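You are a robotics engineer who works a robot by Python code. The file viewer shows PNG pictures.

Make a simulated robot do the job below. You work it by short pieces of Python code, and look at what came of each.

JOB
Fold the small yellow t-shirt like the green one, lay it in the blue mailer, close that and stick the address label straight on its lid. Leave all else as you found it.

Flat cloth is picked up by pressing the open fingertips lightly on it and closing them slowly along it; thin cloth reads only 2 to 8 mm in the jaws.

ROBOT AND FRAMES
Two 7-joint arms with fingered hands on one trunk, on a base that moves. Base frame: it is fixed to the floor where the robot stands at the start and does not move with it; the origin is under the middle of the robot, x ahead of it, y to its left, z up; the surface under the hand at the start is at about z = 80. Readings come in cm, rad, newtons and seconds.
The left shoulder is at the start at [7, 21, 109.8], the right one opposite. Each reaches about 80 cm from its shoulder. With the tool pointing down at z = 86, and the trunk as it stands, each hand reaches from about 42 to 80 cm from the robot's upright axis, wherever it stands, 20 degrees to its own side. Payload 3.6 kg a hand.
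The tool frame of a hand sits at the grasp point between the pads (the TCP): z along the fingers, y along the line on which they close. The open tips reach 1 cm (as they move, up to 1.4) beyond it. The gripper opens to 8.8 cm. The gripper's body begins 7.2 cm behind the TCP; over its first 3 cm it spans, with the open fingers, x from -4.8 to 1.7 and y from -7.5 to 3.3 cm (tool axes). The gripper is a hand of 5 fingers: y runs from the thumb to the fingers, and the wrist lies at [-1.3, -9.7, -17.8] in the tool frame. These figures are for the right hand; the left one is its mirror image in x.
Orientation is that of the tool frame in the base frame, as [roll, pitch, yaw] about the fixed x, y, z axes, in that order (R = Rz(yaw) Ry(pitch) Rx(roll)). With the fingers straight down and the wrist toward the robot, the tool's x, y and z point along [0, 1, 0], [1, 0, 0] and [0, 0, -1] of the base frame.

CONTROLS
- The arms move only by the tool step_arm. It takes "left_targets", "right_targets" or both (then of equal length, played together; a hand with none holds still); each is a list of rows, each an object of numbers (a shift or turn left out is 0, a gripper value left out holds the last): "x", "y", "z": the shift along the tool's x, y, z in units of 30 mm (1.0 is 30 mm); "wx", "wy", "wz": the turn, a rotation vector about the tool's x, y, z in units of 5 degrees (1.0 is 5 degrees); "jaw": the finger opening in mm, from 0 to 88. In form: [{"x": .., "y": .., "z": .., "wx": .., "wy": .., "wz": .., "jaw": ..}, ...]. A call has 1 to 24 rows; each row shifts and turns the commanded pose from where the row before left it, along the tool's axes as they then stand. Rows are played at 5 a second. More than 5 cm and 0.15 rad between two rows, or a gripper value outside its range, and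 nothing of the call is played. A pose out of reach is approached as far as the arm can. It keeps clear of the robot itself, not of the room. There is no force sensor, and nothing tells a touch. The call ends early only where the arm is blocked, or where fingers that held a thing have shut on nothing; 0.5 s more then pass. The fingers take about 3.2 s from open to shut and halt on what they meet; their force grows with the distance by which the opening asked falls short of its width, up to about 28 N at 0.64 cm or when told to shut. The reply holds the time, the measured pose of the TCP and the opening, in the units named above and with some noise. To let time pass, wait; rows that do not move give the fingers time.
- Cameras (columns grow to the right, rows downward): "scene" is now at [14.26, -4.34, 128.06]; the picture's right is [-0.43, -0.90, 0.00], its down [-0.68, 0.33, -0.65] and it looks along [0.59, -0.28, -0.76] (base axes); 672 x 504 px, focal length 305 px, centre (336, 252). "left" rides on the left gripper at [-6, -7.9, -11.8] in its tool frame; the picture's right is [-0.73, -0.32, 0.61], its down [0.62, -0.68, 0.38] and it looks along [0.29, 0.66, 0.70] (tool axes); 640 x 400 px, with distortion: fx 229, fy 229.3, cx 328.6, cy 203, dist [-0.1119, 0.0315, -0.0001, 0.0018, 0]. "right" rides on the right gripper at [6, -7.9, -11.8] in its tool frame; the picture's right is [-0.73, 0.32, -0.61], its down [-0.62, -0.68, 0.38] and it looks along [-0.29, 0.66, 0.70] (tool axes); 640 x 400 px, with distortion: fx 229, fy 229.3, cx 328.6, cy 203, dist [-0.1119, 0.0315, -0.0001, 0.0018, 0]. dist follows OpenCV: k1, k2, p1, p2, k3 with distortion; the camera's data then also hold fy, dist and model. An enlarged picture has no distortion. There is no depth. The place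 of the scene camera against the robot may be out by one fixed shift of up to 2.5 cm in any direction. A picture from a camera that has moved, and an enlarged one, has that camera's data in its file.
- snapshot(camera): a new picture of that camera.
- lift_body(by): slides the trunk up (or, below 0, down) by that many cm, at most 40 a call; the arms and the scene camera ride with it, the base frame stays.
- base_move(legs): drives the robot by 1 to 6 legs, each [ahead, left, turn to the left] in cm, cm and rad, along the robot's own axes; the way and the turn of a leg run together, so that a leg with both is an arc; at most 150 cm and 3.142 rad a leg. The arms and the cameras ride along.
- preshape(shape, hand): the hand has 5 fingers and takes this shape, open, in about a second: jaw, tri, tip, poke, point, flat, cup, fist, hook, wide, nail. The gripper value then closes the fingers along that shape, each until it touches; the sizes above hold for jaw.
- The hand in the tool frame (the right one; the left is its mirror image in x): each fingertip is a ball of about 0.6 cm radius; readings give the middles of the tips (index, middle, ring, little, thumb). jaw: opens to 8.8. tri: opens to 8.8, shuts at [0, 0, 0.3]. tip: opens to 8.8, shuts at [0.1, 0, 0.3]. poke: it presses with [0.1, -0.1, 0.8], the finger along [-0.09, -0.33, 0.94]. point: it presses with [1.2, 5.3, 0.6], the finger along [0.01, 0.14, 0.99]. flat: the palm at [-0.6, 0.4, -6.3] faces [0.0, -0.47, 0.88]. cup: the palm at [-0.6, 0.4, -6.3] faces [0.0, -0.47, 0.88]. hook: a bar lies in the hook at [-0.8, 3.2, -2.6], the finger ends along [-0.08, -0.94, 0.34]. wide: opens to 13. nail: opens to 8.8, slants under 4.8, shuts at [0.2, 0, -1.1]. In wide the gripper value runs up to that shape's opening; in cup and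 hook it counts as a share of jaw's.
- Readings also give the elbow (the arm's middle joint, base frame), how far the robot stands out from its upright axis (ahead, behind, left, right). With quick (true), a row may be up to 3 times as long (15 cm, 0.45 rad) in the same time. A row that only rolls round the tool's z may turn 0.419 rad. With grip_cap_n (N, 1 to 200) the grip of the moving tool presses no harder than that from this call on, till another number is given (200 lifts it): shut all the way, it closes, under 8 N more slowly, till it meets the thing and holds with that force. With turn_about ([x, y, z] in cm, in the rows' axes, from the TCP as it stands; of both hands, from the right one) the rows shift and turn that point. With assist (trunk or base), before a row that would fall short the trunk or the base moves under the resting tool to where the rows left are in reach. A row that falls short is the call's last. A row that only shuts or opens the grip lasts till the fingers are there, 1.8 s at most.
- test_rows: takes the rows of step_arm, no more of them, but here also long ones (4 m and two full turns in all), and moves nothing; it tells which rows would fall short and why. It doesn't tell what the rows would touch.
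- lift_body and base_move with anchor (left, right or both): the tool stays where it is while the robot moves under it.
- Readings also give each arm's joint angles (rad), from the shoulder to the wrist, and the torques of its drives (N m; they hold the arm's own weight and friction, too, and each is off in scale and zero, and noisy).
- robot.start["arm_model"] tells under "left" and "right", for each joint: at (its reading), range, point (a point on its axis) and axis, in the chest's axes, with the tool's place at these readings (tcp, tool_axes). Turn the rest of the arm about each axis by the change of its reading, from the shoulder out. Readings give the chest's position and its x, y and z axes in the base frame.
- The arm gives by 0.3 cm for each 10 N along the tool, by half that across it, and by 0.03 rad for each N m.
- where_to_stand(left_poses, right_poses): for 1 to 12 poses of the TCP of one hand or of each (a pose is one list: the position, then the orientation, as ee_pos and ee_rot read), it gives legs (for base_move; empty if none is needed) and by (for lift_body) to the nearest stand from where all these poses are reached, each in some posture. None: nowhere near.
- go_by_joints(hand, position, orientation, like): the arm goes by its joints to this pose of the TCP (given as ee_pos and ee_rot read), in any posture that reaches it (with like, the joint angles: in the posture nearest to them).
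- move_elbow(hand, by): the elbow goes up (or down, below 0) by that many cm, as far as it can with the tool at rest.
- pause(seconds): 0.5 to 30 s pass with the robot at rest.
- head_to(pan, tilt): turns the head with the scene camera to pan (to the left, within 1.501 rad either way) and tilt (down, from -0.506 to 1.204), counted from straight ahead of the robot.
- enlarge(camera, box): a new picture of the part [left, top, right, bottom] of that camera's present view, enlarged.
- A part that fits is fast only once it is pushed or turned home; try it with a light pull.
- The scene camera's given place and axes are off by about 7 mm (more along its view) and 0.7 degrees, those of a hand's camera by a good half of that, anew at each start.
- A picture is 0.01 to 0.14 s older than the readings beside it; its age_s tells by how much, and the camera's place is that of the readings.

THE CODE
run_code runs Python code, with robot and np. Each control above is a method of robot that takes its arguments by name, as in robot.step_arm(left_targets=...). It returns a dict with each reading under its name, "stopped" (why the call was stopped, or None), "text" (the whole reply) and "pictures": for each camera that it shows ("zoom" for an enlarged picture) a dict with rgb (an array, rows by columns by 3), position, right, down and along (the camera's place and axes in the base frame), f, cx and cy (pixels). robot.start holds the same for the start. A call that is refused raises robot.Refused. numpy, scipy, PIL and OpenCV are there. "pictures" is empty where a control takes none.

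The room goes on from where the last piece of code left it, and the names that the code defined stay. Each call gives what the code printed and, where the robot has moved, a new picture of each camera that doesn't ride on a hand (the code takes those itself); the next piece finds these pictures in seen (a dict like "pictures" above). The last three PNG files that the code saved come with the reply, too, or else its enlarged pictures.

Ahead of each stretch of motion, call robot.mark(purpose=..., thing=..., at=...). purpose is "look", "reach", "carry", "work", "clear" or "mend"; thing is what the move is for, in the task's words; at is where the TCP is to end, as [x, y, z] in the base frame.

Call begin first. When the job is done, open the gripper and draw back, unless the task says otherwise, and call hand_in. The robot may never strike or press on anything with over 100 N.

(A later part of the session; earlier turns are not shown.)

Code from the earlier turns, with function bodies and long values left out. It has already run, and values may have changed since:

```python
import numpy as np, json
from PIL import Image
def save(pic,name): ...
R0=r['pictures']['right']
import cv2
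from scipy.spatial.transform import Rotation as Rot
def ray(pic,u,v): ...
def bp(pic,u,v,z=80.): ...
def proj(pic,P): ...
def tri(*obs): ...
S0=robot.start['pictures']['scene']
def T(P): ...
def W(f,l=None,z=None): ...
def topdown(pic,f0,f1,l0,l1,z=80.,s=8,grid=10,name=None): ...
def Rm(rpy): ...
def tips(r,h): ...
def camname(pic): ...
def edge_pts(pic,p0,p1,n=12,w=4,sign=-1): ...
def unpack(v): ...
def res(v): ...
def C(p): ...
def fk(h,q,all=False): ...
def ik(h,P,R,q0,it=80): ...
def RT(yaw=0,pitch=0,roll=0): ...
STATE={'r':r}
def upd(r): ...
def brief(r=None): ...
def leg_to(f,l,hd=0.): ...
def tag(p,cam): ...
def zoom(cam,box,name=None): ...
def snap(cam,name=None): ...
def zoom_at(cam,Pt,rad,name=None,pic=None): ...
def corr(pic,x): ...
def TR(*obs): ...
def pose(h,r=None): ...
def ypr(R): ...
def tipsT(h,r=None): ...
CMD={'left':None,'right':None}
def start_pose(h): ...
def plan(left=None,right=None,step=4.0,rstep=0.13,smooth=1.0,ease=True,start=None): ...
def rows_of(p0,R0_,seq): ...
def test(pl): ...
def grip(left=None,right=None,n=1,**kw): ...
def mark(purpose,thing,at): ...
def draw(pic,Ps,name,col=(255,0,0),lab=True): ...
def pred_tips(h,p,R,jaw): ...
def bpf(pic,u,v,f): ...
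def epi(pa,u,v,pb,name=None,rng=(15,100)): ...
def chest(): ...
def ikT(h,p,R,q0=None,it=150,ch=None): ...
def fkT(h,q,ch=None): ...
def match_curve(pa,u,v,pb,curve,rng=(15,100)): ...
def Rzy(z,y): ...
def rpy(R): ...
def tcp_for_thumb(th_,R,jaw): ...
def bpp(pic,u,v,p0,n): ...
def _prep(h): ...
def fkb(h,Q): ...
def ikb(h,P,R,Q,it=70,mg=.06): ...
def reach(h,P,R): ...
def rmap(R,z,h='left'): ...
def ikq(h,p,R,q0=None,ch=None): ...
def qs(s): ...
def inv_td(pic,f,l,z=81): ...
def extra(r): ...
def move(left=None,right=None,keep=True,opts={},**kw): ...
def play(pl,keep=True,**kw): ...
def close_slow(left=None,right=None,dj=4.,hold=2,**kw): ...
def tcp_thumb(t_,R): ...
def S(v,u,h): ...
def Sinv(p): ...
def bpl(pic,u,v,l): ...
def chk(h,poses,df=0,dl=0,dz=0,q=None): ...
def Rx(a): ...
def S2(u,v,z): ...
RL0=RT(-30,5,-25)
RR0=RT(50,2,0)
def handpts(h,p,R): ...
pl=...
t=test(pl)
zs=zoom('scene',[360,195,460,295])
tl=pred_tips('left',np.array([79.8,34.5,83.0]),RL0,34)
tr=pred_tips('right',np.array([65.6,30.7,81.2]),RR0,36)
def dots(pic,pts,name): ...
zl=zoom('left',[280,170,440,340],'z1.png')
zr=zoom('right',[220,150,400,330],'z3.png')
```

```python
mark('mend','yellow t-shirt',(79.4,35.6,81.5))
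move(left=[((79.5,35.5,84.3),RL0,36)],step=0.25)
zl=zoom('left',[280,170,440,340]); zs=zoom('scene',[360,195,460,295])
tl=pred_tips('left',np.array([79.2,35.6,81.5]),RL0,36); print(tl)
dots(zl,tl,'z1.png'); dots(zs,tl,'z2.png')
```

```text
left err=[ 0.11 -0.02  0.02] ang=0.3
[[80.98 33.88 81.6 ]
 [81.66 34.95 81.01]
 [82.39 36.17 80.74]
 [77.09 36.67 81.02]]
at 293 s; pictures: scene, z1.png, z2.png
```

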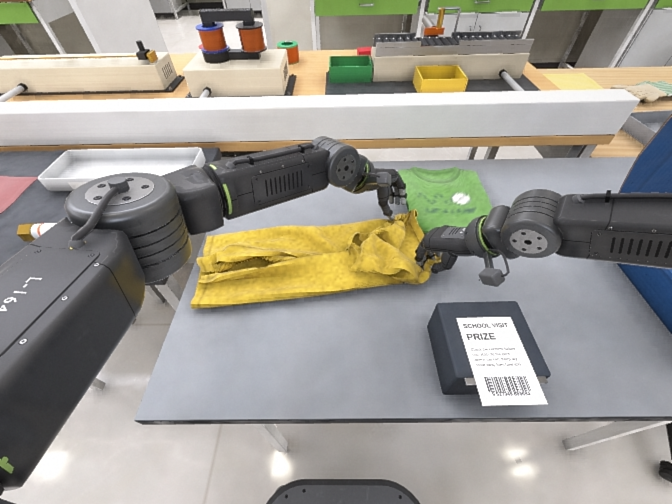

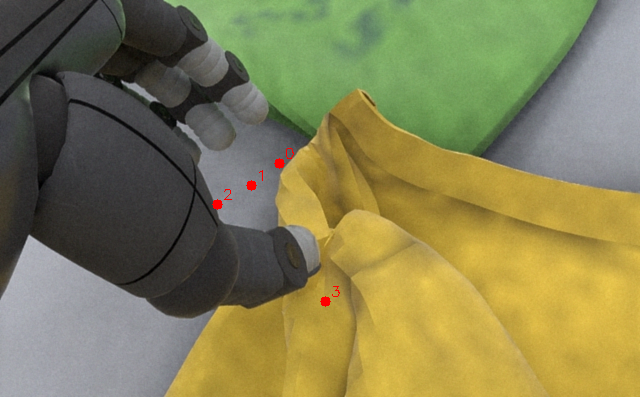

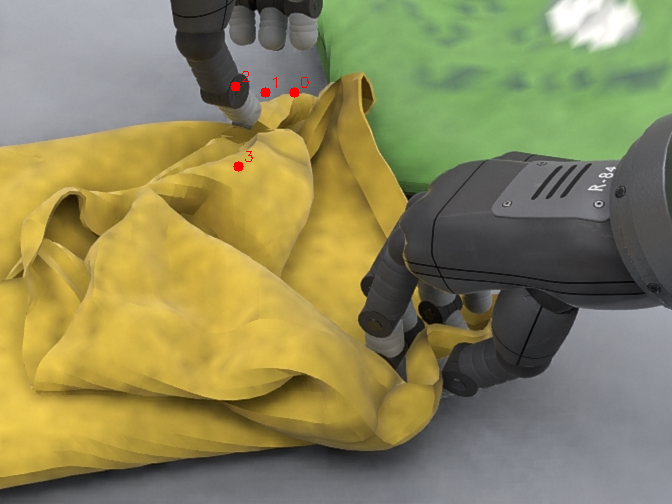

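```python
move(left=[((79.6,35.4,81.4),RL0,40)],step=1.1)
zl=zoom('left',[280,170,440,340],'z1.png')
close_slow(left=0); brief()
zl2=zoom('left',[280,170,440,340],'z2.png'); zs=zoom('scene',[360,195,460,295],'z3.png')
```

```text
left err=[ 0.1  -0.03  0.16] ang=0.0
closed None [('left', 0.11, [[-0.57, 1.12, 0.37], [0.91, -0.01, -0.07], [2.3, 0.24, -0.01], [3.6, 0.38, -1.04], [-0.14, 0.39, -0.19]])]
t=297.9 stopped=None
 left: T=[79.75 35.38 81.64] grip=0.11 q=[ 1.36  0.08 -1.67  0.91  1.68 -0.53  0.33] elbow=[ 53.38  67.88 103.1 ]
 right: T=[65.66 30.72 81.14] grip=0.47 q=[ 1.69  1.   -2.09  1.95  1.35 -0.48  0.17] elbow=[ 42.05   1.99 110.5 ]
 base f,l=[16.65 47.64] head-TH=-0.001 chest z=109.74 headpt=[0.0, 0.85]
at 298 s; pictures: scene, z1.png, z2.png, z3.png
```

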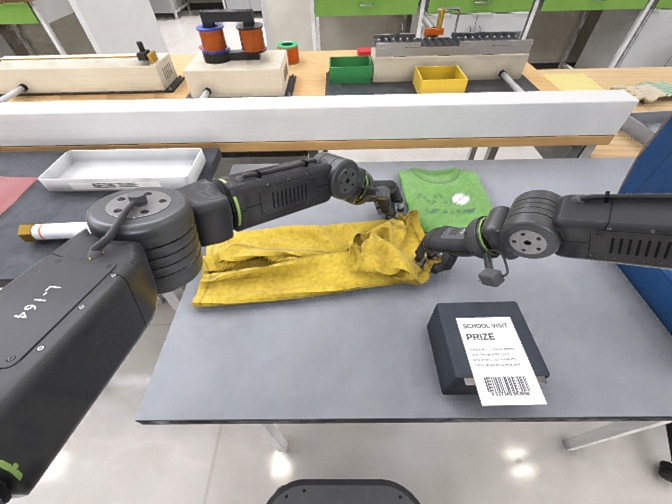

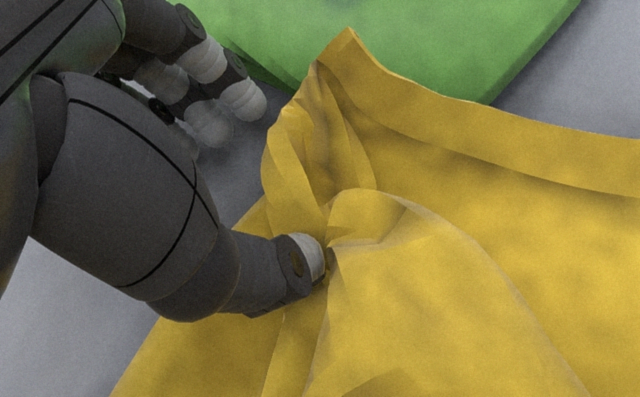

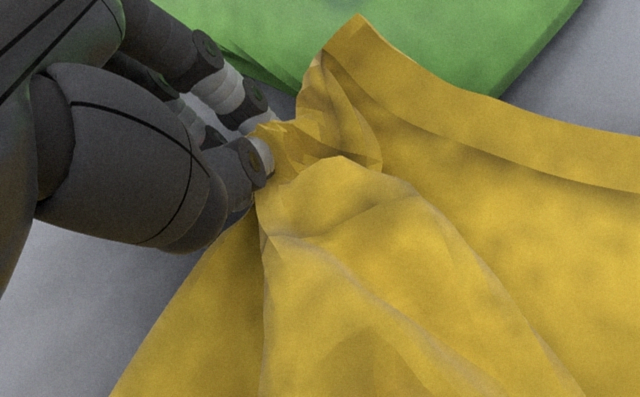

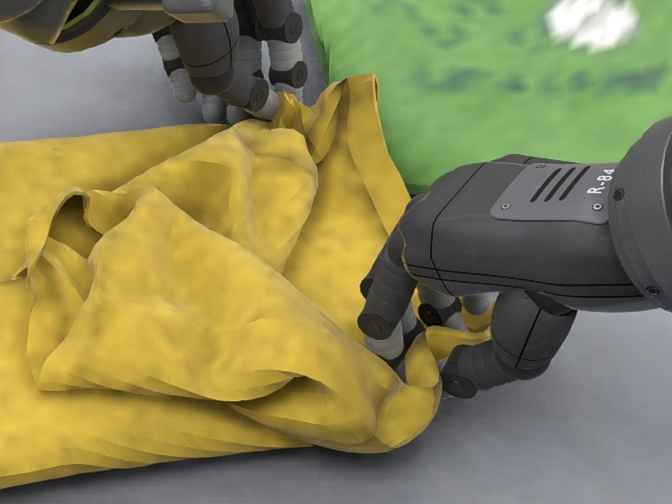

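```python
def fold_wp(path):
    Lw=[(S2(u-0.6,w,z),Rx(a*0.3)@RL0,0) for u,z,w,a in path]
    Rw=[(S2(u+0.6,-w,z),Rx(a*0.7)@Rot.from_euler('z',a*0.4,degrees=True).as_matrix()@RR0,0) for u,z,w,a in path]
    return Lw,Rw
Lw,Rw=fold_wp([(41.8,87,7.7,0),(38.5,94.5,8.2,0)])
pl=plan(left=Lw,right=Rw,step=2.0)
t=test(pl); print(t['text'][:100])
if 'every row is in reach' in t['text']:
    mark('work','yellow t-shirt',tuple(S2(5,0,85)))
    play(pl); brief(); print(STATE['r']['left_fingertips'],STATE['r']['right_fingertips'])
    zs=zoom('scene',[180,140,480,365],'z1.png'); pl_=snap('left','l.png'); pr_=snap('right','r.png')
```

```text
every row is in reach
left fingertips at the last pose, as now bent (base frame): [[88.5, -1.1, 94.3], [89.2, 0.9, 94.0], [90.3, 1.4, 93.3], [91.7, 2.1, 93.7], [88.7, 0.0, 94.6]]
right fingertips at the last pose, as now bent (base frame): [[73.4, 5.1, 94.0], [73.6, 3.7, 94.2], [73.9, 2.1, 94.3], [74.5, 1.0, 95.4], [72.6, 4.3, 94.5]]
every row is in reach
left fingertips at the last pose, as now bent (base frame): [[88.5, -1.1, 94.3
 left err=[ 0.1  -0.    0.07] ang=0.1
 right err=[ 0.09  0.01 -0.04] ang=0.2
t=301.2 stopped=None
 left: T=[80.07 37.98 94.57] grip=0.0 q=[ 1.59  0.21 -1.61  1.1   1.72 -0.71  0.45] elbow=[ 53.93  71.89 110.1 ]
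 right: T=[63.99 34.5  94.46] grip=0.45 q=[ 1.96  0.99 -1.95  2.1   1.56 -0.76  0.26] elbow=[ 41.3    2.19 115.9 ]
 base f,l=[16.65 47.64] head-TH=-0.001 chest z=109.57 headpt=[0.0, 0.85]
[[-0.67, 1.22, 0.48], [0.93, 0.01, 0.12], [2.32, -0.01, -0.02], [3.6, 0.13, -0.97], [-0.11, 0.19, -0.13]] [[0.61, 1.15, 0.36], [-0.76, 0.75, 0.25], [-2.41, 0.4, 0.1], [-3.6, 0.51, -0.97], [0.15, 0.22, -0.12]]
at 301 s; pictures: scene, z1.png, l.png, r.png
```

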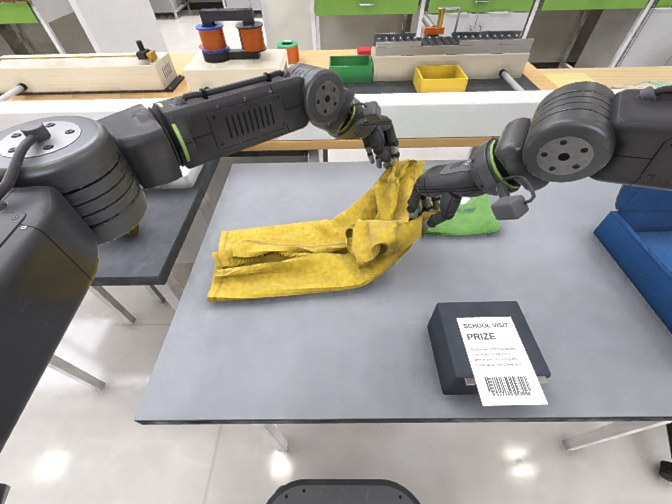

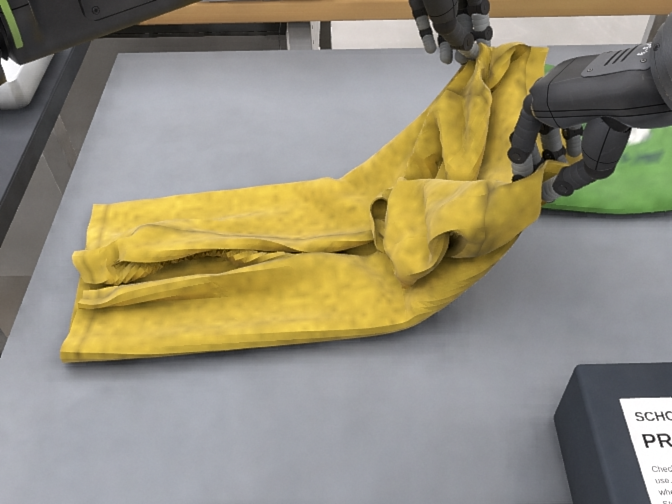

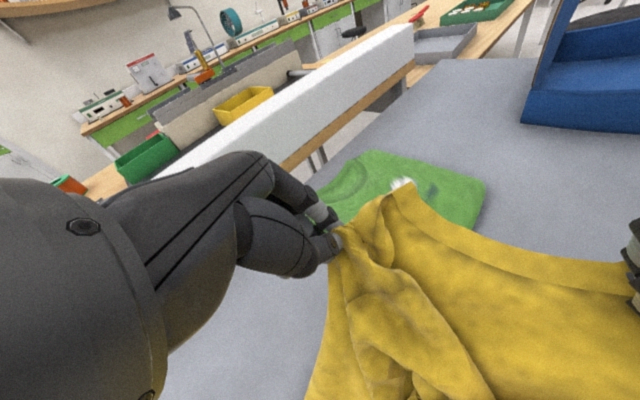

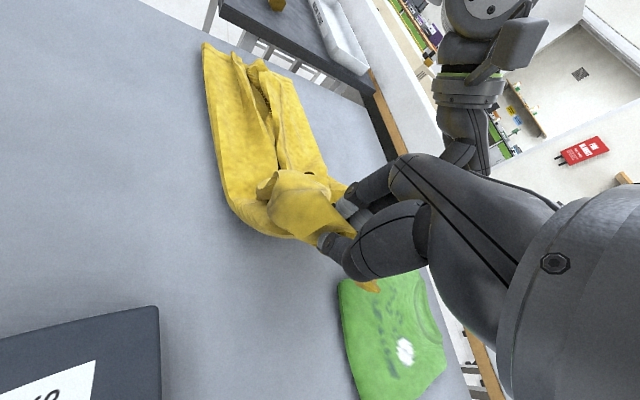

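```python
for nm,(u,v),z in [('near hem',(61,358),80.5),('far hem',(93,205),81),('near lift',(410,325),80.8),('far lift',(338,179),81.5),('near mid',(250,347),80.5),('far mid',(220,192),81.3)]:
    print(nm,T(bp(C(zs),u,v,z)))
print('near hem',TR((zs,61,355),(pr_,203,43)))
zl=zoom('left',[300,150,640,400],'z2.png'); za=zoom('scene',[320,145,460,295],'z1.png')
```

```text
near hem [60.06 71.11 80.5 ]
far hem [76.63 72.53 81.  ]
near lift [62.72 43.28 80.8 ]
far lift [79.25 49.32 81.5 ]
near mid [60.94 56.14 80.5 ]
far mid [77.87 60.56 81.3 ]
near hem (array([59.59, 70.61, 81.43]), [0.15, 0.15])
at 301 s; pictures: z2.png, z1.png
```

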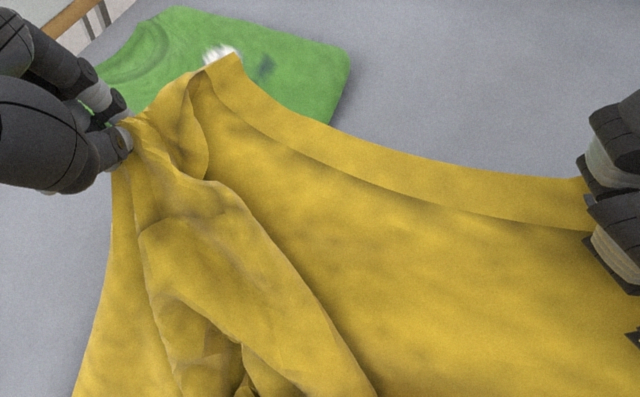

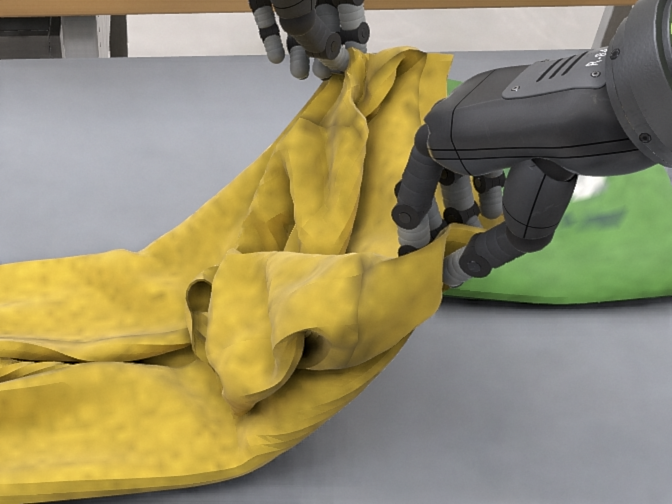

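```python
U2=np.array([.095,-.995,0]); V2=np.array([.995,.095,0]); O2=np.array([68.3,71.8,0])
def Rz(a): return Rot.from_euler('z',a,degrees=True).as_matrix()
P5=[((29,99.5),(28,97.3),8.7,-5),((20,99),(20.5,96),8.8,-12),((11,94),(13,92),8.8,-20),((3.8,87.8),(6.6,87),8.8,-25),((2.0,85.3),(4.8,85.3),8.8,-25)]
Lw=[(S2(l[0],w,l[1]),Rx(a*0.3)@RL0,0) for r_,l,w,a in P5]
Rw=[(S2(r_[0],-w,r_[1]),Rx(a*0.6)@Rz(a*0.4)@RR0,0) for r_,l,w,a in P5]
pl=plan(left=Lw,right=Rw,step=[2.6,2.8,2.8,2.4,1.5])
t=test(pl); print(t['text'][:600])
for (a,Ra_,_),(b_,Rb_,_) in zip(Lw,Rw):
    A=handpts('left',a,Ra_);B=handpts('right',b_,Rb_); m=(A[:,1]>77)&(A[:,0]>61); print(a,b_,np.linalg.norm(A[:,None]-B[None],axis=2).min().round(1),A[m][:,2].min() if m.any() else None)
```

```text
every row is in reach
left fingertips at the last pose, as now bent (base frame): [[99.1, 26.9, 85.3], [99.6, 28.7, 84.7], [100.7, 29.3, 84.0], [102.1, 30.2, 84.2], [99.1, 28.1, 85.4]]
right fingertips at the last pose, as now bent (base frame): [[84.5, 37.8, 84.7], [84.4, 36.4, 85.3], [84.5, 34.8, 85.7], [85.0, 33.9, 87.0], [83.6, 37.2, 85.4]]
every row is in reach
left fingertips at the last pose, as now bent (base frame): [[99.1, 26.9, 85.3], [99.6, 28.7, 84.7], [100.7, 29.3, 84.0], [102.1, 30.2, 84.2], [99.1, 28.1, 85.4]]
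right fingertips at the last pose, as now bent (base frame): [[84.5, 37.8, 84.7], [84.4, 36.4, 85.3], [84.5, 34.8, 85.7], [85.0, 33.9, 87.0], [83.6, 37.2, 85.4]]
[79.62 44.77 97.3 ] [62.4  42.12 99.5 ] 7.3 None
[79.   52.24 96.  ] [61.44 51.06 99.  ] 6.3 None
[78.29 59.7  92.  ] [60.59 60.02 94.  ] 5.4 None
[77.68 66.07 87.  ] [59.91 67.18 87.8 ] 5.2 90.53930479712893
[77.51 67.86 85.3 ] [59.73 68.97 85.3 ] 5.5 88.83930479712893
at 301 s; pictures: scene
```

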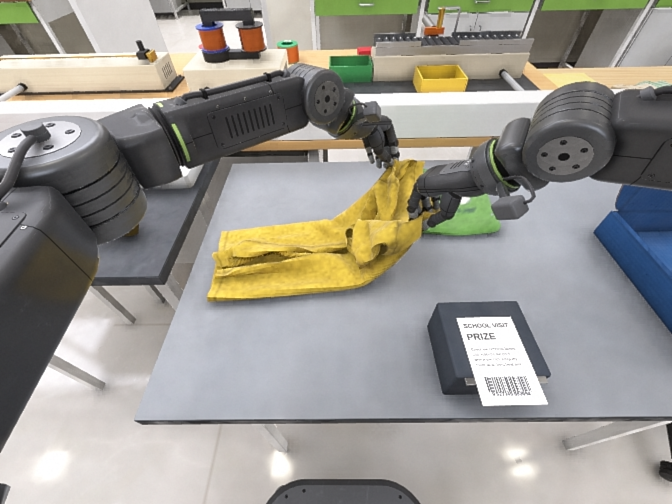

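```python
move(left=Lw[:3],right=Rw[:3],step=[2.6,2.8,2.8]); brief(); print(STATE['r']['left_fingertips'],STATE['r']['right_fingertips'])
pl_=snap('left','l.png'); pr_=snap('right','r.png')
```

```text
left err=[ 0.09 -0.05  0.02] ang=0.1
 right err=[ 0.11 -0.05  0.03] ang=0.3
t=304.9 stopped=None
 left: T=[78.38 59.65 92.02] grip=0.0 q=[ 1.41  0.78 -1.44  1.37  1.98 -0.76 -0.01] elbow=[ 47.02  87.76 106.1 ]
 right: T=[60.7  59.97 94.03] grip=0.45 q=[ 2.03  0.03 -1.91  1.77  1.39 -1.    1.07] elbow=[ 51.27  28.21 122.4 ]
 base f,l=[16.65 47.64] head-TH=-0.001 chest z=109.64 headpt=[0.0, 0.85]
[[-0.67, 1.22, 0.48], [0.93, 0.01, 0.12], [2.3, -0.08, -0.05], [3.54, -0.05, -1.06], [-0.09, 0.31, -0.07]] [[0.61, 1.15, 0.36], [-0.76, 0.75, 0.25], [-2.41, 0.4, 0.1], [-3.6, 0.51, -0.97], [0.15, 0.22, -0.12]]
at 305 s; pictures: scene, l.png, r.png
```

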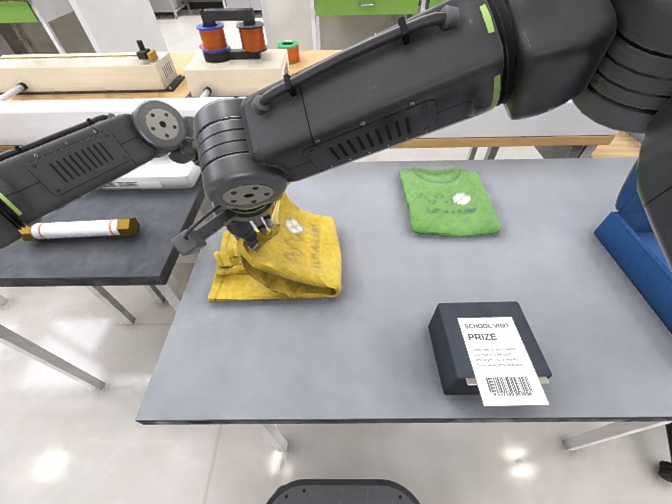

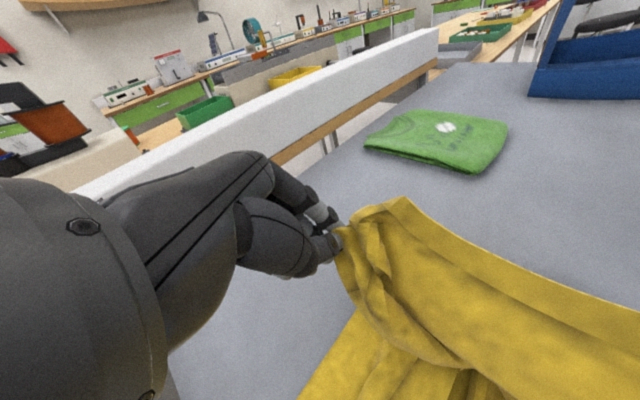

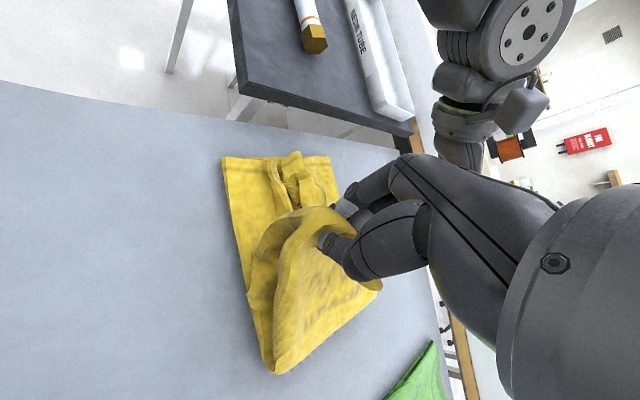

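```python
move(left=Lw[3:],right=Rw[3:],step=[2.2,1.5]); brief(); print(STATE['r']['left_fingertips'],STATE['r']['right_fingertips'])
pl_=snap('left','l.png'); pr_=snap('right','r.png'); zs=zoom('scene',[180,190,360,325],'z1.png')
```

```text
left err=[ 0.1  -0.05  0.06] ang=0.3
 right err=[-0.    0.02  0.03] ang=0.1
t=307.0 stopped=None
 left: T=[77.61 67.81 85.36] grip=0.0 q=[ 1.21  0.87 -1.34  1.24  2.17 -0.8  -0.38] elbow=[ 44.07  90.02 102.5 ]
 right: T=[59.73 69.   85.33] grip=0.45 q=[ 1.56 -0.26 -1.74  1.41  1.04 -1.29  1.02] elbow=[ 52.2   37.04 108.9 ]
 base f,l=[16.65 47.64] head-TH=-0.001 chest z=109.63 headpt=[0.0, 0.85]
[[-0.67, 1.22, 0.48], [0.93, 0.01, 0.12], [2.3, -0.08, -0.05], [3.54, -0.05, -1.06], [-0.09, 0.31, -0.07]] [[0.61, 1.15, 0.36], [-0.76, 0.75, 0.25], [-2.41, 0.4, 0.1], [-3.6, 0.51, -0.97], [0.15, 0.22, -0.12]]
at 307 s; pictures: scene, l.png, r.png, z1.png
```

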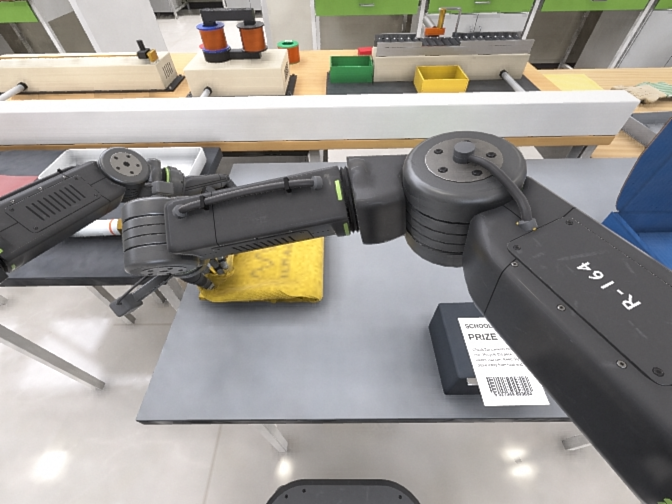

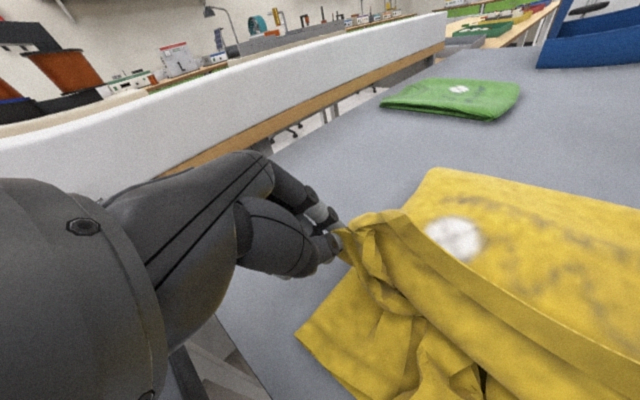

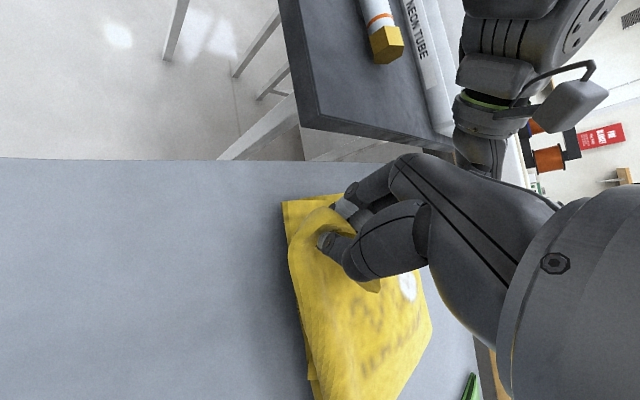

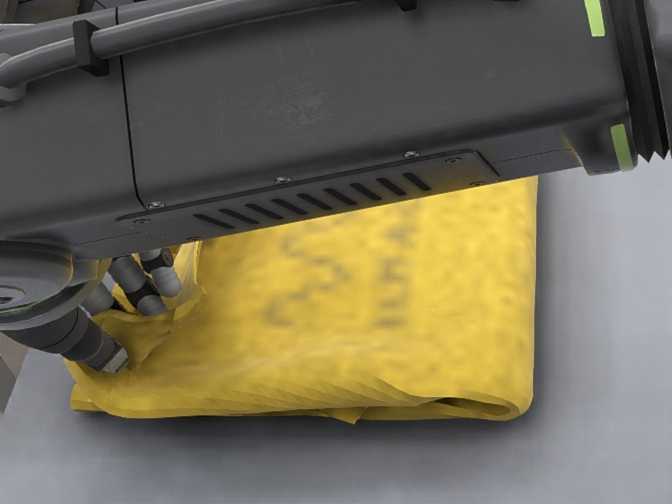

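```python
print('near hem',TR((zs,71,404),(pr_,282,202)))
print('far hem',T(bp(C(pl_),295,335,80.8)))
print('far fold corner',TR((pl_,430,169),(pr_,432,330)))
print('logo',TR((pl_,452,240),(pr_,408,285)))
print('near collar tip',TR((zs,204,293),(pr_,376,292)))
for z in (81,82,83): print('near fold corner',T(bp(C(zs),530,410,z)),'far',T(bp(C(pl_),430,169,z)))
for z in (84,86,88): print('far collar tip',T(bp(C(pl_),400,210,z)))
zl=zoom('left',[290,150,640,400],'z2.png'); zr=zoom('right',[240,170,480,400],'z3.png')
```

```text
near hem (array([60.14, 72.79, 80.64]), [0.13, 0.13])
far hem [77.76 72.93 80.8 ]
far fold corner (array([77.85, 53.16, 82.82]), [0.03, 0.03])
logo (array([72.35, 61.59, 83.48]), [0.01, 0.01])
near collar tip (array([62.16, 65.21, 86.73]), [0.04, 0.04])
near fold corner [59.57 50.87 81.  ] far [78.89 50.47 81.  ]
near fold corner [58.95 50.8  82.  ] far [78.33 51.92 82.  ]
near fold corner [58.33 50.72 83.  ] far [77.77 53.36 83.  ]
far collar tip [76.7  61.32 84.  ]
far collar tip [75.66 63.2  86.  ]
far collar tip [74.61 65.09 88.  ]
at 307 s; pictures: z2.png, z3.png
```

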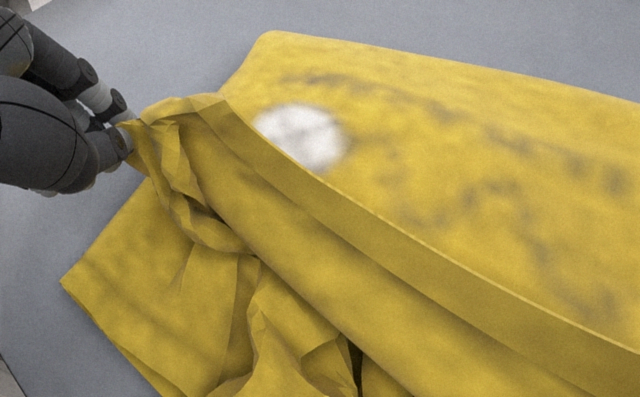

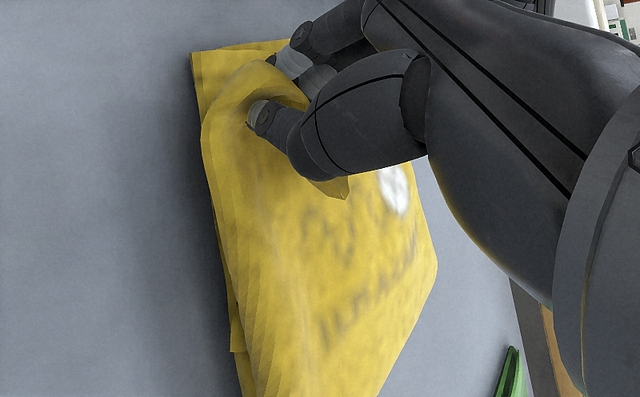

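```python
RL=Rz(-10)@CMD['left'][1]; RR=CMD['right'][1]
pl=plan(left=[((77.7,70.2,83.9),RL,0)],right=[((59.6,71.2,83.7),RR,0)],step=1.3)
t=test(pl); print(t['text'][:300])
A=handpts('left',(77.7,70.2,83.9),RL); m=(A[:,1]>77)&(A[:,0]>61); print(A[m])
if 'every row is in reach' in t['text']:
    play(pl); brief()
    mark('clear','yellow t-shirt',(58,52,94))
    pl=plan(left=[((77.8,70.4,84.3),RL,22),((78.3,71.2,88),RL,34),((79,66,94),RT(-40,5,-20),34)],
            right=[((59.4,71.3,84.1),RR,22),((58.6,71.0,88),RR,34),((57,50,95),RT(40,2,0),34)],step=[0.09,1.8,4])
    t=test(pl); print(t['text'][:300])
    if 'every row is in reach' in t['text']:
        play(pl); brief()
    pl_=snap('left','l.png'); pr_=snap('right','r.png'); zs=zoom('scene',[180,190,360,325],'z1.png')
```

```text
every row is in reach
left fingertips at the last pose, as now bent (base frame): [[100.0, 29.0, 84.0], [100.9, 30.7, 83.3], [102.0, 31.2, 82.7], [103.5, 31.9, 82.9], [100.2, 30.2, 84.0]]
right fingertips at the last pose, as now bent (base frame): [[85.2, 39.8, 83.0], [85.1, 38.4, 83.6], [85.3, 36.8, 84.0], [85.8, 36.0, 85.3], [84.4, 39.3, 83.7]]
every row is in reach
left fingertips at the last pose, as now bent (base frame): [[100.0, 29.0, 84.0], [100.9, 30.7, 83.3], [102.0, 31.2, 82.7], [103.5, 31.9, 82.9], [100.2, 30.2, 84.0]]
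right fingertips at the last pose, as now bent (base frame): [[85.2, 39.8, 83.0], [85.1, 38.4, 83.6], [85.3, 36.
[[76.8  81.96 87.44]
 [81.41 79.35 89.7 ]
 [80.75 82.45 92.6 ]
 [76.92 85.57 91.84]
 [74.82 79.94 89.15]
 [79.42 77.33 91.41]
 [78.77 80.44 94.31]
 [74.94 83.56 93.55]
 [72.9  77.99 90.8 ]
 [76.85 78.48 95.96]
 [73.02 81.61 95.21]
 [71.98 78.45 94.71]
 [69.24 78.48 95.44]
 [71.24 78.2  97.43]]
 left err=[ 0.11 -0.05  0.03] ang=0.2
 right err=[0.06 0.01 0.08] ang=0.1
t=308.4 stopped=None
 left: T=[77.81 70.15 83.93] grip=0.0 q=[ 1.19  0.76 -1.27  0.95  2.27 -1.07 -0.69] elbow=[ 46.03  87.52 101.6 ]
 right: T=[59.66 71.21 83.78] grip=0.43 q=[ 1.47 -0.34 -1.71  1.29  0.96 -1.3   0.98] elbow=[ 51.09  39.17 106.6 ]
 base f,l=[16.65 47.64] head-TH=-0.001 chest z=109.81 headpt=[0.0, 0.85]
every row is in reach
left fingertips at the last pose, as now bent (base frame): [[99.2, 24.7, 93.8], [100.3, 26.5, 93.6], [101.5, 27.0, 93.2], [102.9, 27.6, 93.7], [99.6, 25.8, 94.0]]
right fingertips at the last pose, as now bent (base frame): [[73.9, 21.8, 94.6], [73.8, 20.3, 94.8], [73.9, 18.7, 94.9], [74.3, 17.6, 96.0], [73.0, 21.2, 95.1]]
every row is in reach
left fingertips at the last pose, as now bent (base frame): [[99.2, 24.7, 93.8], [100.3, 26.5, 93.6], [101.5, 27.0, 93.2], [102.9, 27.6, 93.7], [99.6, 25.8, 94.0]]
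right fingertips at the last pose, as now bent (base frame): [[73.9, 21.8, 94.6], [73.8, 20.3, 94.8], [73.9, 18.7,
 left err=[ 0.17 -0.05  0.01] ang=0.2
 right err=[0.06 0.02 0.02] ang=0.3
t=313.1 stopped=None
 left: T=[79.17 65.95 94.01] grip=3.35 q=[ 1.48  0.77 -1.4   1.2   2.02 -1.03 -0.32] elbow=[ 47.24  87.76 107.8 ]
 right: T=[57.06 50.02 95.02] grip=3.29 q=[ 1.8   0.54 -1.68  2.25  1.1  -1.12  1.18] elbow=[ 50.52  13.15 115.5 ]
 base f,l=[16.65 47.64] head-TH=-0.001 chest z=109.6 headpt=[0.0, 0.85]
at 313 s; pictures: scene, l.png, r.png, z1.png
```

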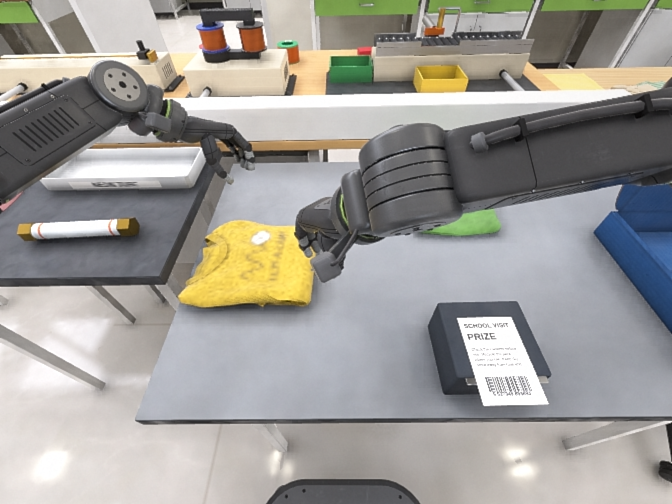

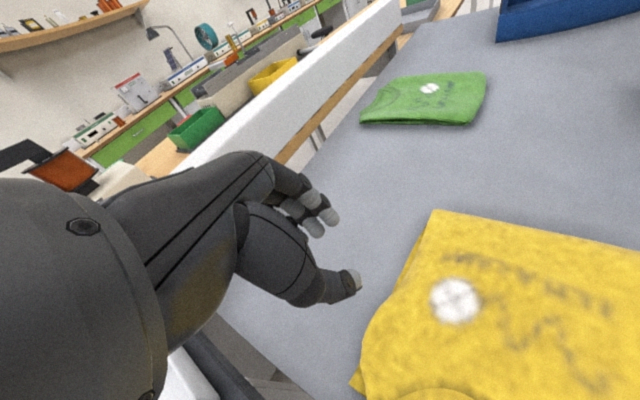

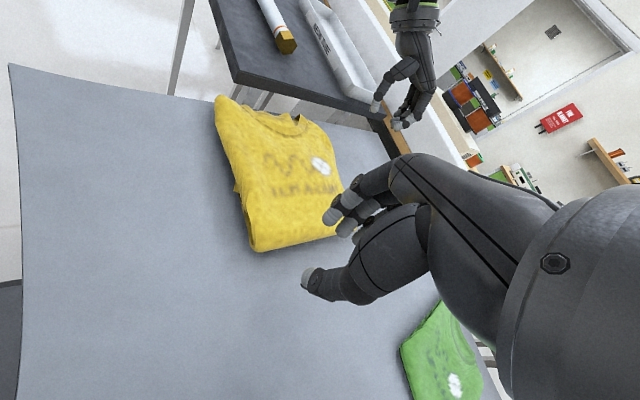

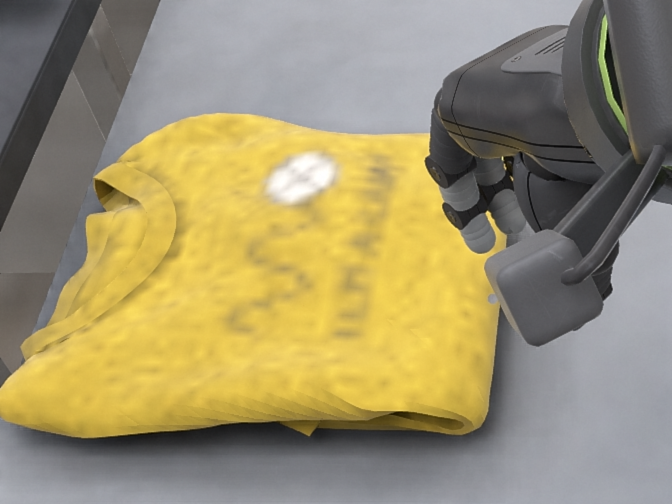

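```python
zr=zoom('right',[195,80,365,260],'z2.png')
im=topdown(C(zs),52,88,44,82,z=82,s=20,grid=5,name='td.png')
zl=zoom('left',[330,190,640,400],'z3.png')
```

```text
at 313 s; pictures: z2.png, td.png, z3.png
```

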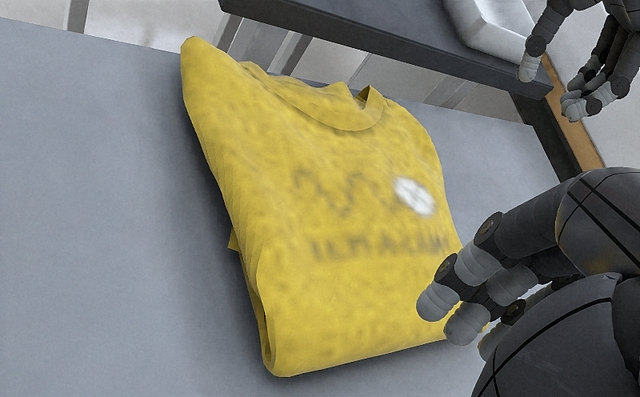

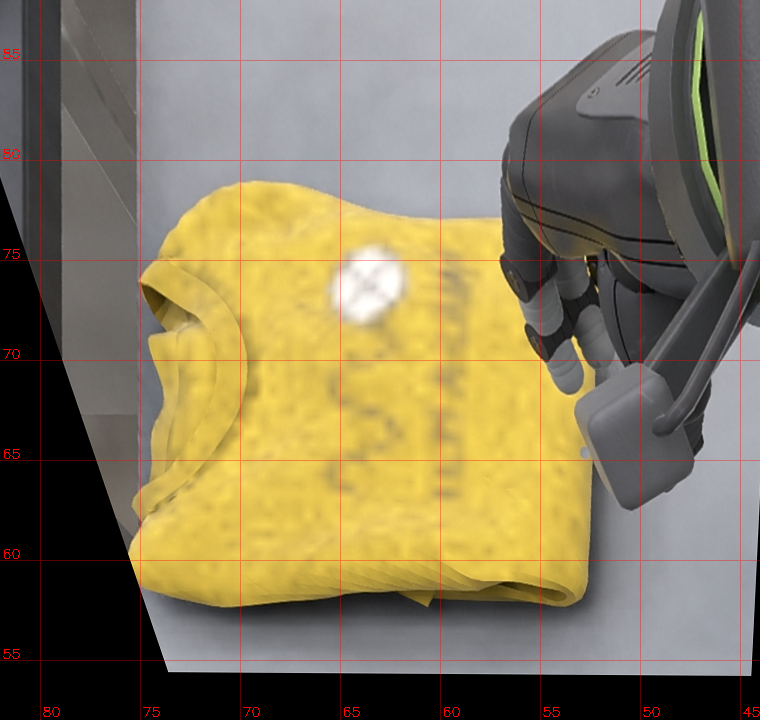

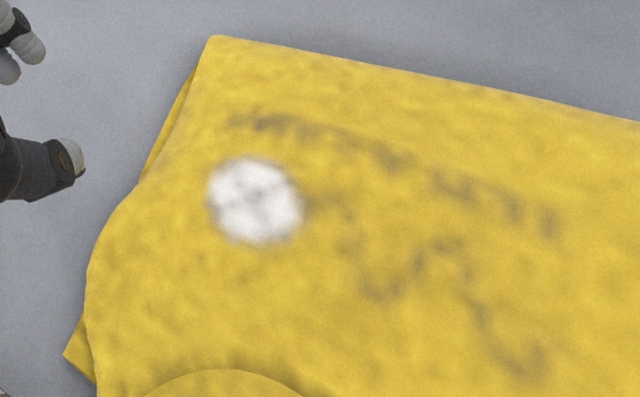

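```python
print('logo',TR((zs,302,178),(zr,413,195),(zl,255,200)))
print('collar front',TR((zs,176,220),(zr,345,131)))
print('far collar',TR((zs,95,180),(zr,369,86)))
print('near shoulder',TR((zs,2,390),(zr,192,37)))
print('tab',TR((zs,311,435),(zr,229,248)))
print('text near end',TR((zs,345,328),(zr,315,250)))
print('zigzag end',TR((zs,238,325),(zr,298,173),(zl,535,370)))
print('loop in',TR((zs,466,425),(zr,271,362)))
for (u,v) in [(290,376),(350,364),(420,347)]: print('fold',match_curve(zr,u,v,zs,[(480,428),(488,410),(495,340),(500,290),(505,235)],rng=(15,40)))
print('far corner',[T(bp(C(zl),213,36,z)) for z in (81,82,83)])
print('fold top sil',[T(bp(C(zl),u,v,82.5)) for u,v in [(220,35),(400,72),(630,120)]])
print('fold bottom sil',[T(bp(C(zr),u,v,81)) for u,v in [(285,377),(350,364),(440,343)]])
print('green',T(bp(C(pl_),360,122,81)),T(bp(C(pl_),470,124,81)),T(bp(C(pl_),485,73,81.3)))
```

```text
logo (array([72.08, 63.04, 83.64]), [0.09, 0.16, 0.07])
collar front (array([69.04, 69.11, 83.04]), [0.61, 0.61])
far collar (array([73.76, 74.97, 81.94]), [0.03, 0.03])
near shoulder (array([58.88, 74.31, 83.57]), [0.29, 0.29])
tab (array([58.09, 60.74, 81.38]), [0.01, 0.01])
text near end (array([62.28, 59.32, 83.61]), [0.18, 0.18])
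zigzag end (array([63.1 , 64.78, 83.09]), [0.1, 0.14, 0.06])
loop in (array([58.5 , 53.67, 81.51]), [0.04, 0.04])
fold (array([60.33, 52.97, 79.51]), array([486.56, 413.23]), np.float64(0.0))
fold (array([68.8 , 53.46, 73.15]), array([494.46, 345.38]), np.float64(1.1))
fold (array([73.46, 52.76, 76.67]), array([504.23, 243.46]), np.float64(3.0))
far corner [array([77.13, 51.75, 81.  ]), array([76.91, 52.49, 82.  ]), array([76.69, 53.24, 83.  ])]
fold top sil [array([76.41, 52.67, 82.5 ]), array([67.2 , 52.83, 82.5 ]), array([59.7, 53. , 82.5])]
fold bottom sil [array([59.28, 52.78, 81.  ]), array([63.6 , 52.47, 81.  ]), array([71.56, 52.12, 81.  ])]
green [97.77 32.34 81.  ] [76.28 32.62 81.  ] [76.35 14.27 81.3 ]
at 313 s; pictures: none, as the robot has not moved
```

```python
for k in ['S0','S1','S2','R0','R2','L0','L2','z2','z3','z4','z5']:
    p=globals()[k]; print(k,p.get('cam'),T(C(p)['position']),T(C(p)['along']),p['rgb'].shape,round(p['f']))
def mont(keys,name,cols=2):
    ims=[cv2.resize(np.asarray(globals()[k]['rgb']).astype(np.uint8),(672,504) if globals()[k]['rgb'].shape[0]>450 else (672,420)) for k in keys]
    ims=[np.vstack([i,np.zeros((504-i.shape[0],672,3),np.uint8)]) for i in ims]
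    for i,k in zip(ims,keys): cv2.putText(i,k,(10,25),0,.8,(255,0,0),2)
    while len(ims)%cols: ims.append(ims[0]*0)
    Image.fromarray(np.vstack([np.hstack(ims[i:i+cols]) for i in range(0,len(ims),cols)])).save(name)
mont(['S0','S1','S2','R0'],'z1.png'); mont(['R2','L2','z4','z5'],'z2.png')
```

```text
S0 scene [ 14.19   2.07 126.84] [ 0.65  0.01 -0.76] (504, 672, 3) 305
S1 scene [ 10.95   9.24 127.43] [ 0.47  0.5  -0.72] (504, 672, 3) 305
Traceback (most recent call last):
  File "code184", line 2, in <module>
    p=globals()[k]; print(k,p.get('cam'),T(C(p)['position']),T(C(p)['along']),p['rgb'].shape,round(p['f']))
                            ^^^^^
AttributeError: 'function' object has no attribute 'get'
at 313 s; pictures: none, as the robot has not moved
```

```python
def mont(keys,name,cols=2):
    ims=[cv2.resize(np.asarray(globals()[k]['rgb']).astype(np.uint8),(672,504) if globals()[k]['rgb'].shape[0]>450 else (672,420)) for k in keys]
    ims=[np.vstack([i,np.zeros((504-i.shape[0],672,3),np.uint8)]) for i in ims]
    for i,k in zip(ims,keys): cv2.putText(i,k,(10,25),0,.8,(255,0,0),2)
    while len(ims)%cols: ims.append(ims[0]*0)
    Image.fromarray(np.vstack([np.hstack(ims[i:i+cols]) for i in range(0,len(ims),cols)])).save(name)
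for k in ['S0','S1','R0','R2','L0','L2','z2','z3','z4','z5']:
    p=globals()[k]; print(k,p.get('cam'),T(C(p)['position']),T(C(p)['along']),p['rgb'].shape,round(p['f']))
mont(['S1','R0','R2','L2'],'z1.png'); mont(['z2','z3','z4','z5'],'z2.png')
zm=zoom('left',[450,0,640,100],'z3.png')
```

```text
S0 scene [ 14.19   2.07 126.84] [ 0.65  0.01 -0.76] (504, 672, 3) 305
S1 scene [ 10.95   9.24 127.43] [ 0.47  0.5  -0.72] (504, 672, 3) 305
R0 right [ 47.02  -1.77 114.36] [ 0.72  0.02 -0.7 ] (400, 640, 3) 229
Traceback (most recent call last):
  File "code185", line 8, in <module>
    p=globals()[k]; print(k,p.get('cam'),T(C(p)['position']),T(C(p)['along']),p['rgb'].shape,round(p['f']))
                            ^^^^^
AttributeError: 'numpy.ndarray' object has no attribute 'get'
at 313 s; pictures: none, as the robot has not moved
```

```python
ks=[]
for k,p in list(globals().items()):
    if isinstance(p,dict) and 'rgb' in p and 'cam' in p:
        a=np.asarray(p['rgb']).astype(int); m=((a[...,2]>a[...,0]+45)&(a[...,2]>a[...,1]+20)).mean()
        if m>0.015: ks.append(k); print(k,p['cam'],round(m,3),T(C(p)['position']),T(C(p)['along']),round(p['f']))
mont(ks[:4],'z1.png'); 
if len(ks)>4: mont(ks[4:8],'z2.png')
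zm=zoom('left',[450,0,640,100],'z3.png')
```

```text
R0 right 0.163 [ 47.02  -1.77 114.36] [ 0.72  0.02 -0.7 ] 229
S0 scene 0.1 [ 14.19   2.07 126.84] [ 0.65  0.01 -0.76] 305
S1 scene 0.023 [ 10.95   9.24 127.43] [ 0.47  0.5  -0.72] 305
zRh right 0.308 [ 47.05  -1.74 114.4 ] [ 0.72  0.02 -0.7 ] 408
p0 scene 0.1 [ 14.19   2.07 126.84] [ 0.65  0.01 -0.76] 305
at 313 s; pictures: z1.png, z2.png, z3.png
```

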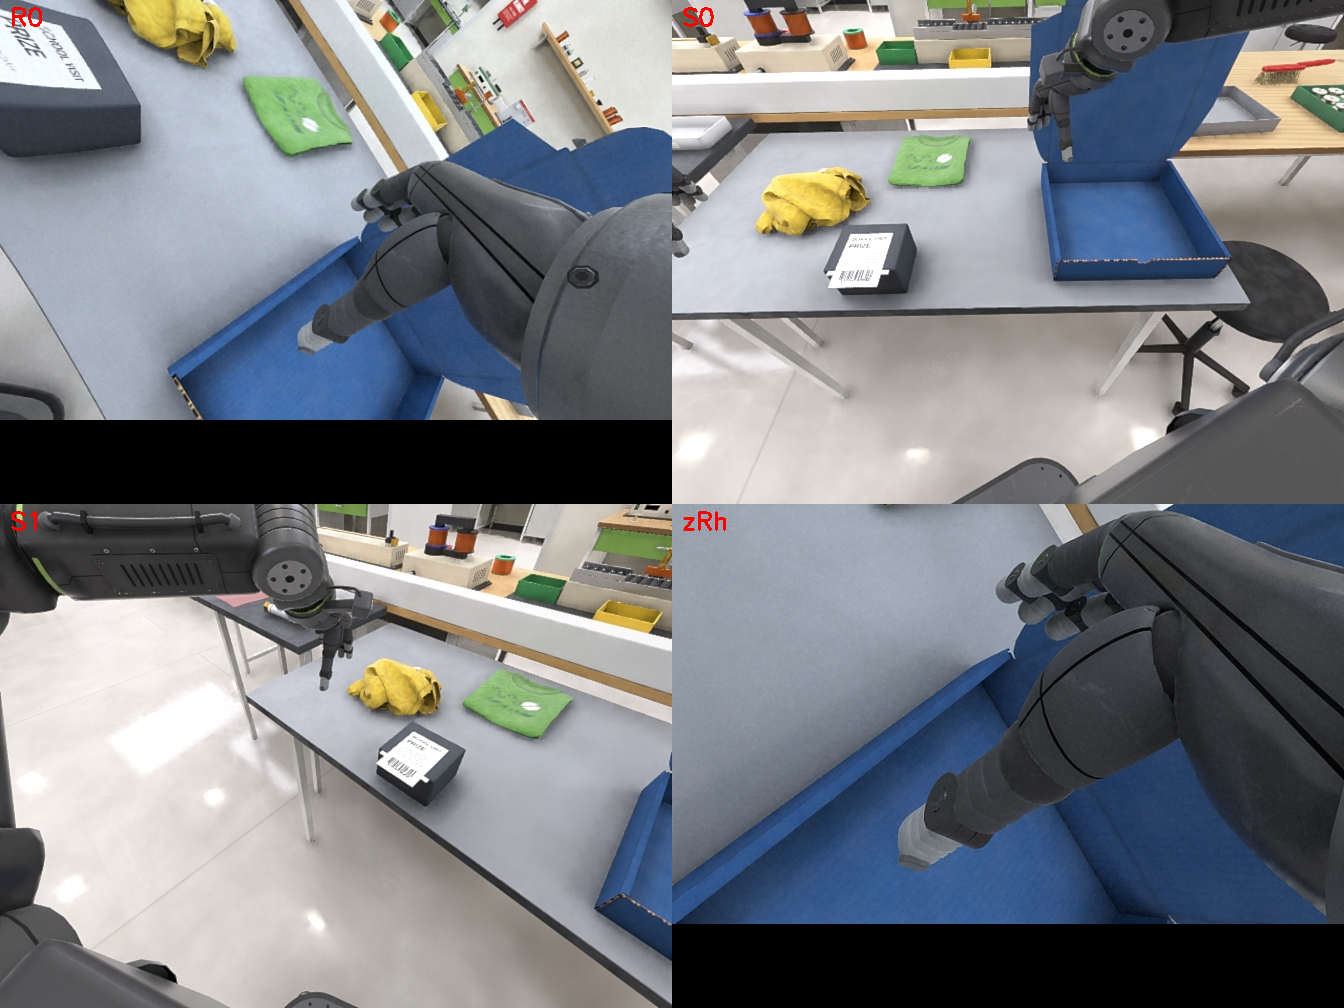

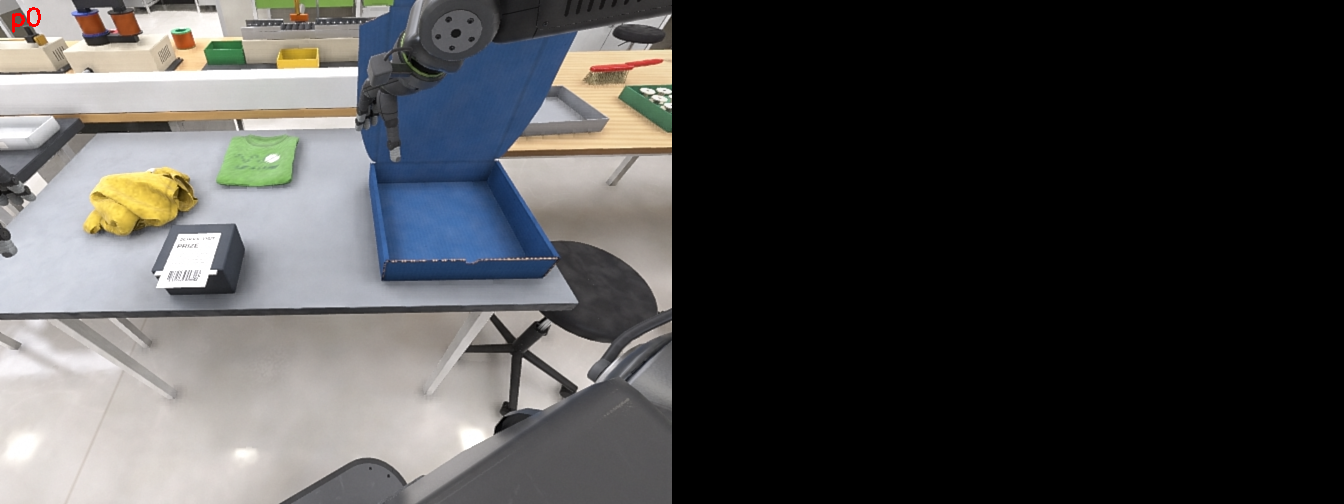

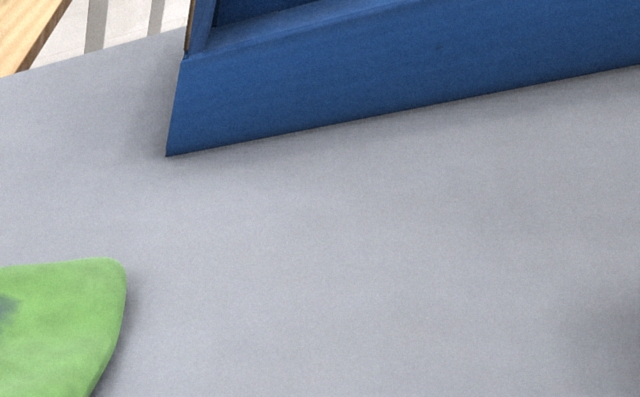

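```python
im=Image.fromarray(np.asarray(S0['rgb']).astype(np.uint8)).crop((340,0,600,290)).resize((1040,1160),Image.LANCZOS); im.save('z1.png')
for nm,(u,v),z in [('LB top',(371,164),85.8),('LF top',(381,262),85.8),('RB top',(500,160),85.8),('RF top',(558,258),85.8),('LF bot',(383,279),80),('RF bot',(545,277),80),('in LB',(378,182),80.3),('in RB',(489,181),80.3)]:
    print(nm,T(bp(C(S0),u,v,z)))
print('wing corner',TR((S0,360,24),(R0,488.6,114.3)))
print('lid top left',TR((S0,391,10),(R0,543,143)))
print('zm',T(bp(C(zm),165,157,80)),T(bp(C(zm),635,67,80)))
```

```text
LB top [75.8  -5.67 85.8 ]
LF top [46.64 -5.07 85.8 ]
RB top [ 76.45 -35.82  85.8 ]
RF top [ 46.93 -35.31  85.8 ]
LF bot [47.17 -6.04 80.  ]
RF bot [ 47.09 -36.08  80.  ]
in LB [76.26 -7.82 80.3 ]
in RB [ 75.87 -35.07  80.3 ]
wing corner (array([ 77.27,  -2.06, 112.35]), [0.01, 0.01])
lid top left (array([ 73.34,  -6.57, 114.95]), [0.03, 0.03])
zm [76.42 -5.58 80.  ] [54.14 -5.22 80.  ]
at 313 s; pictures: z1.png
```

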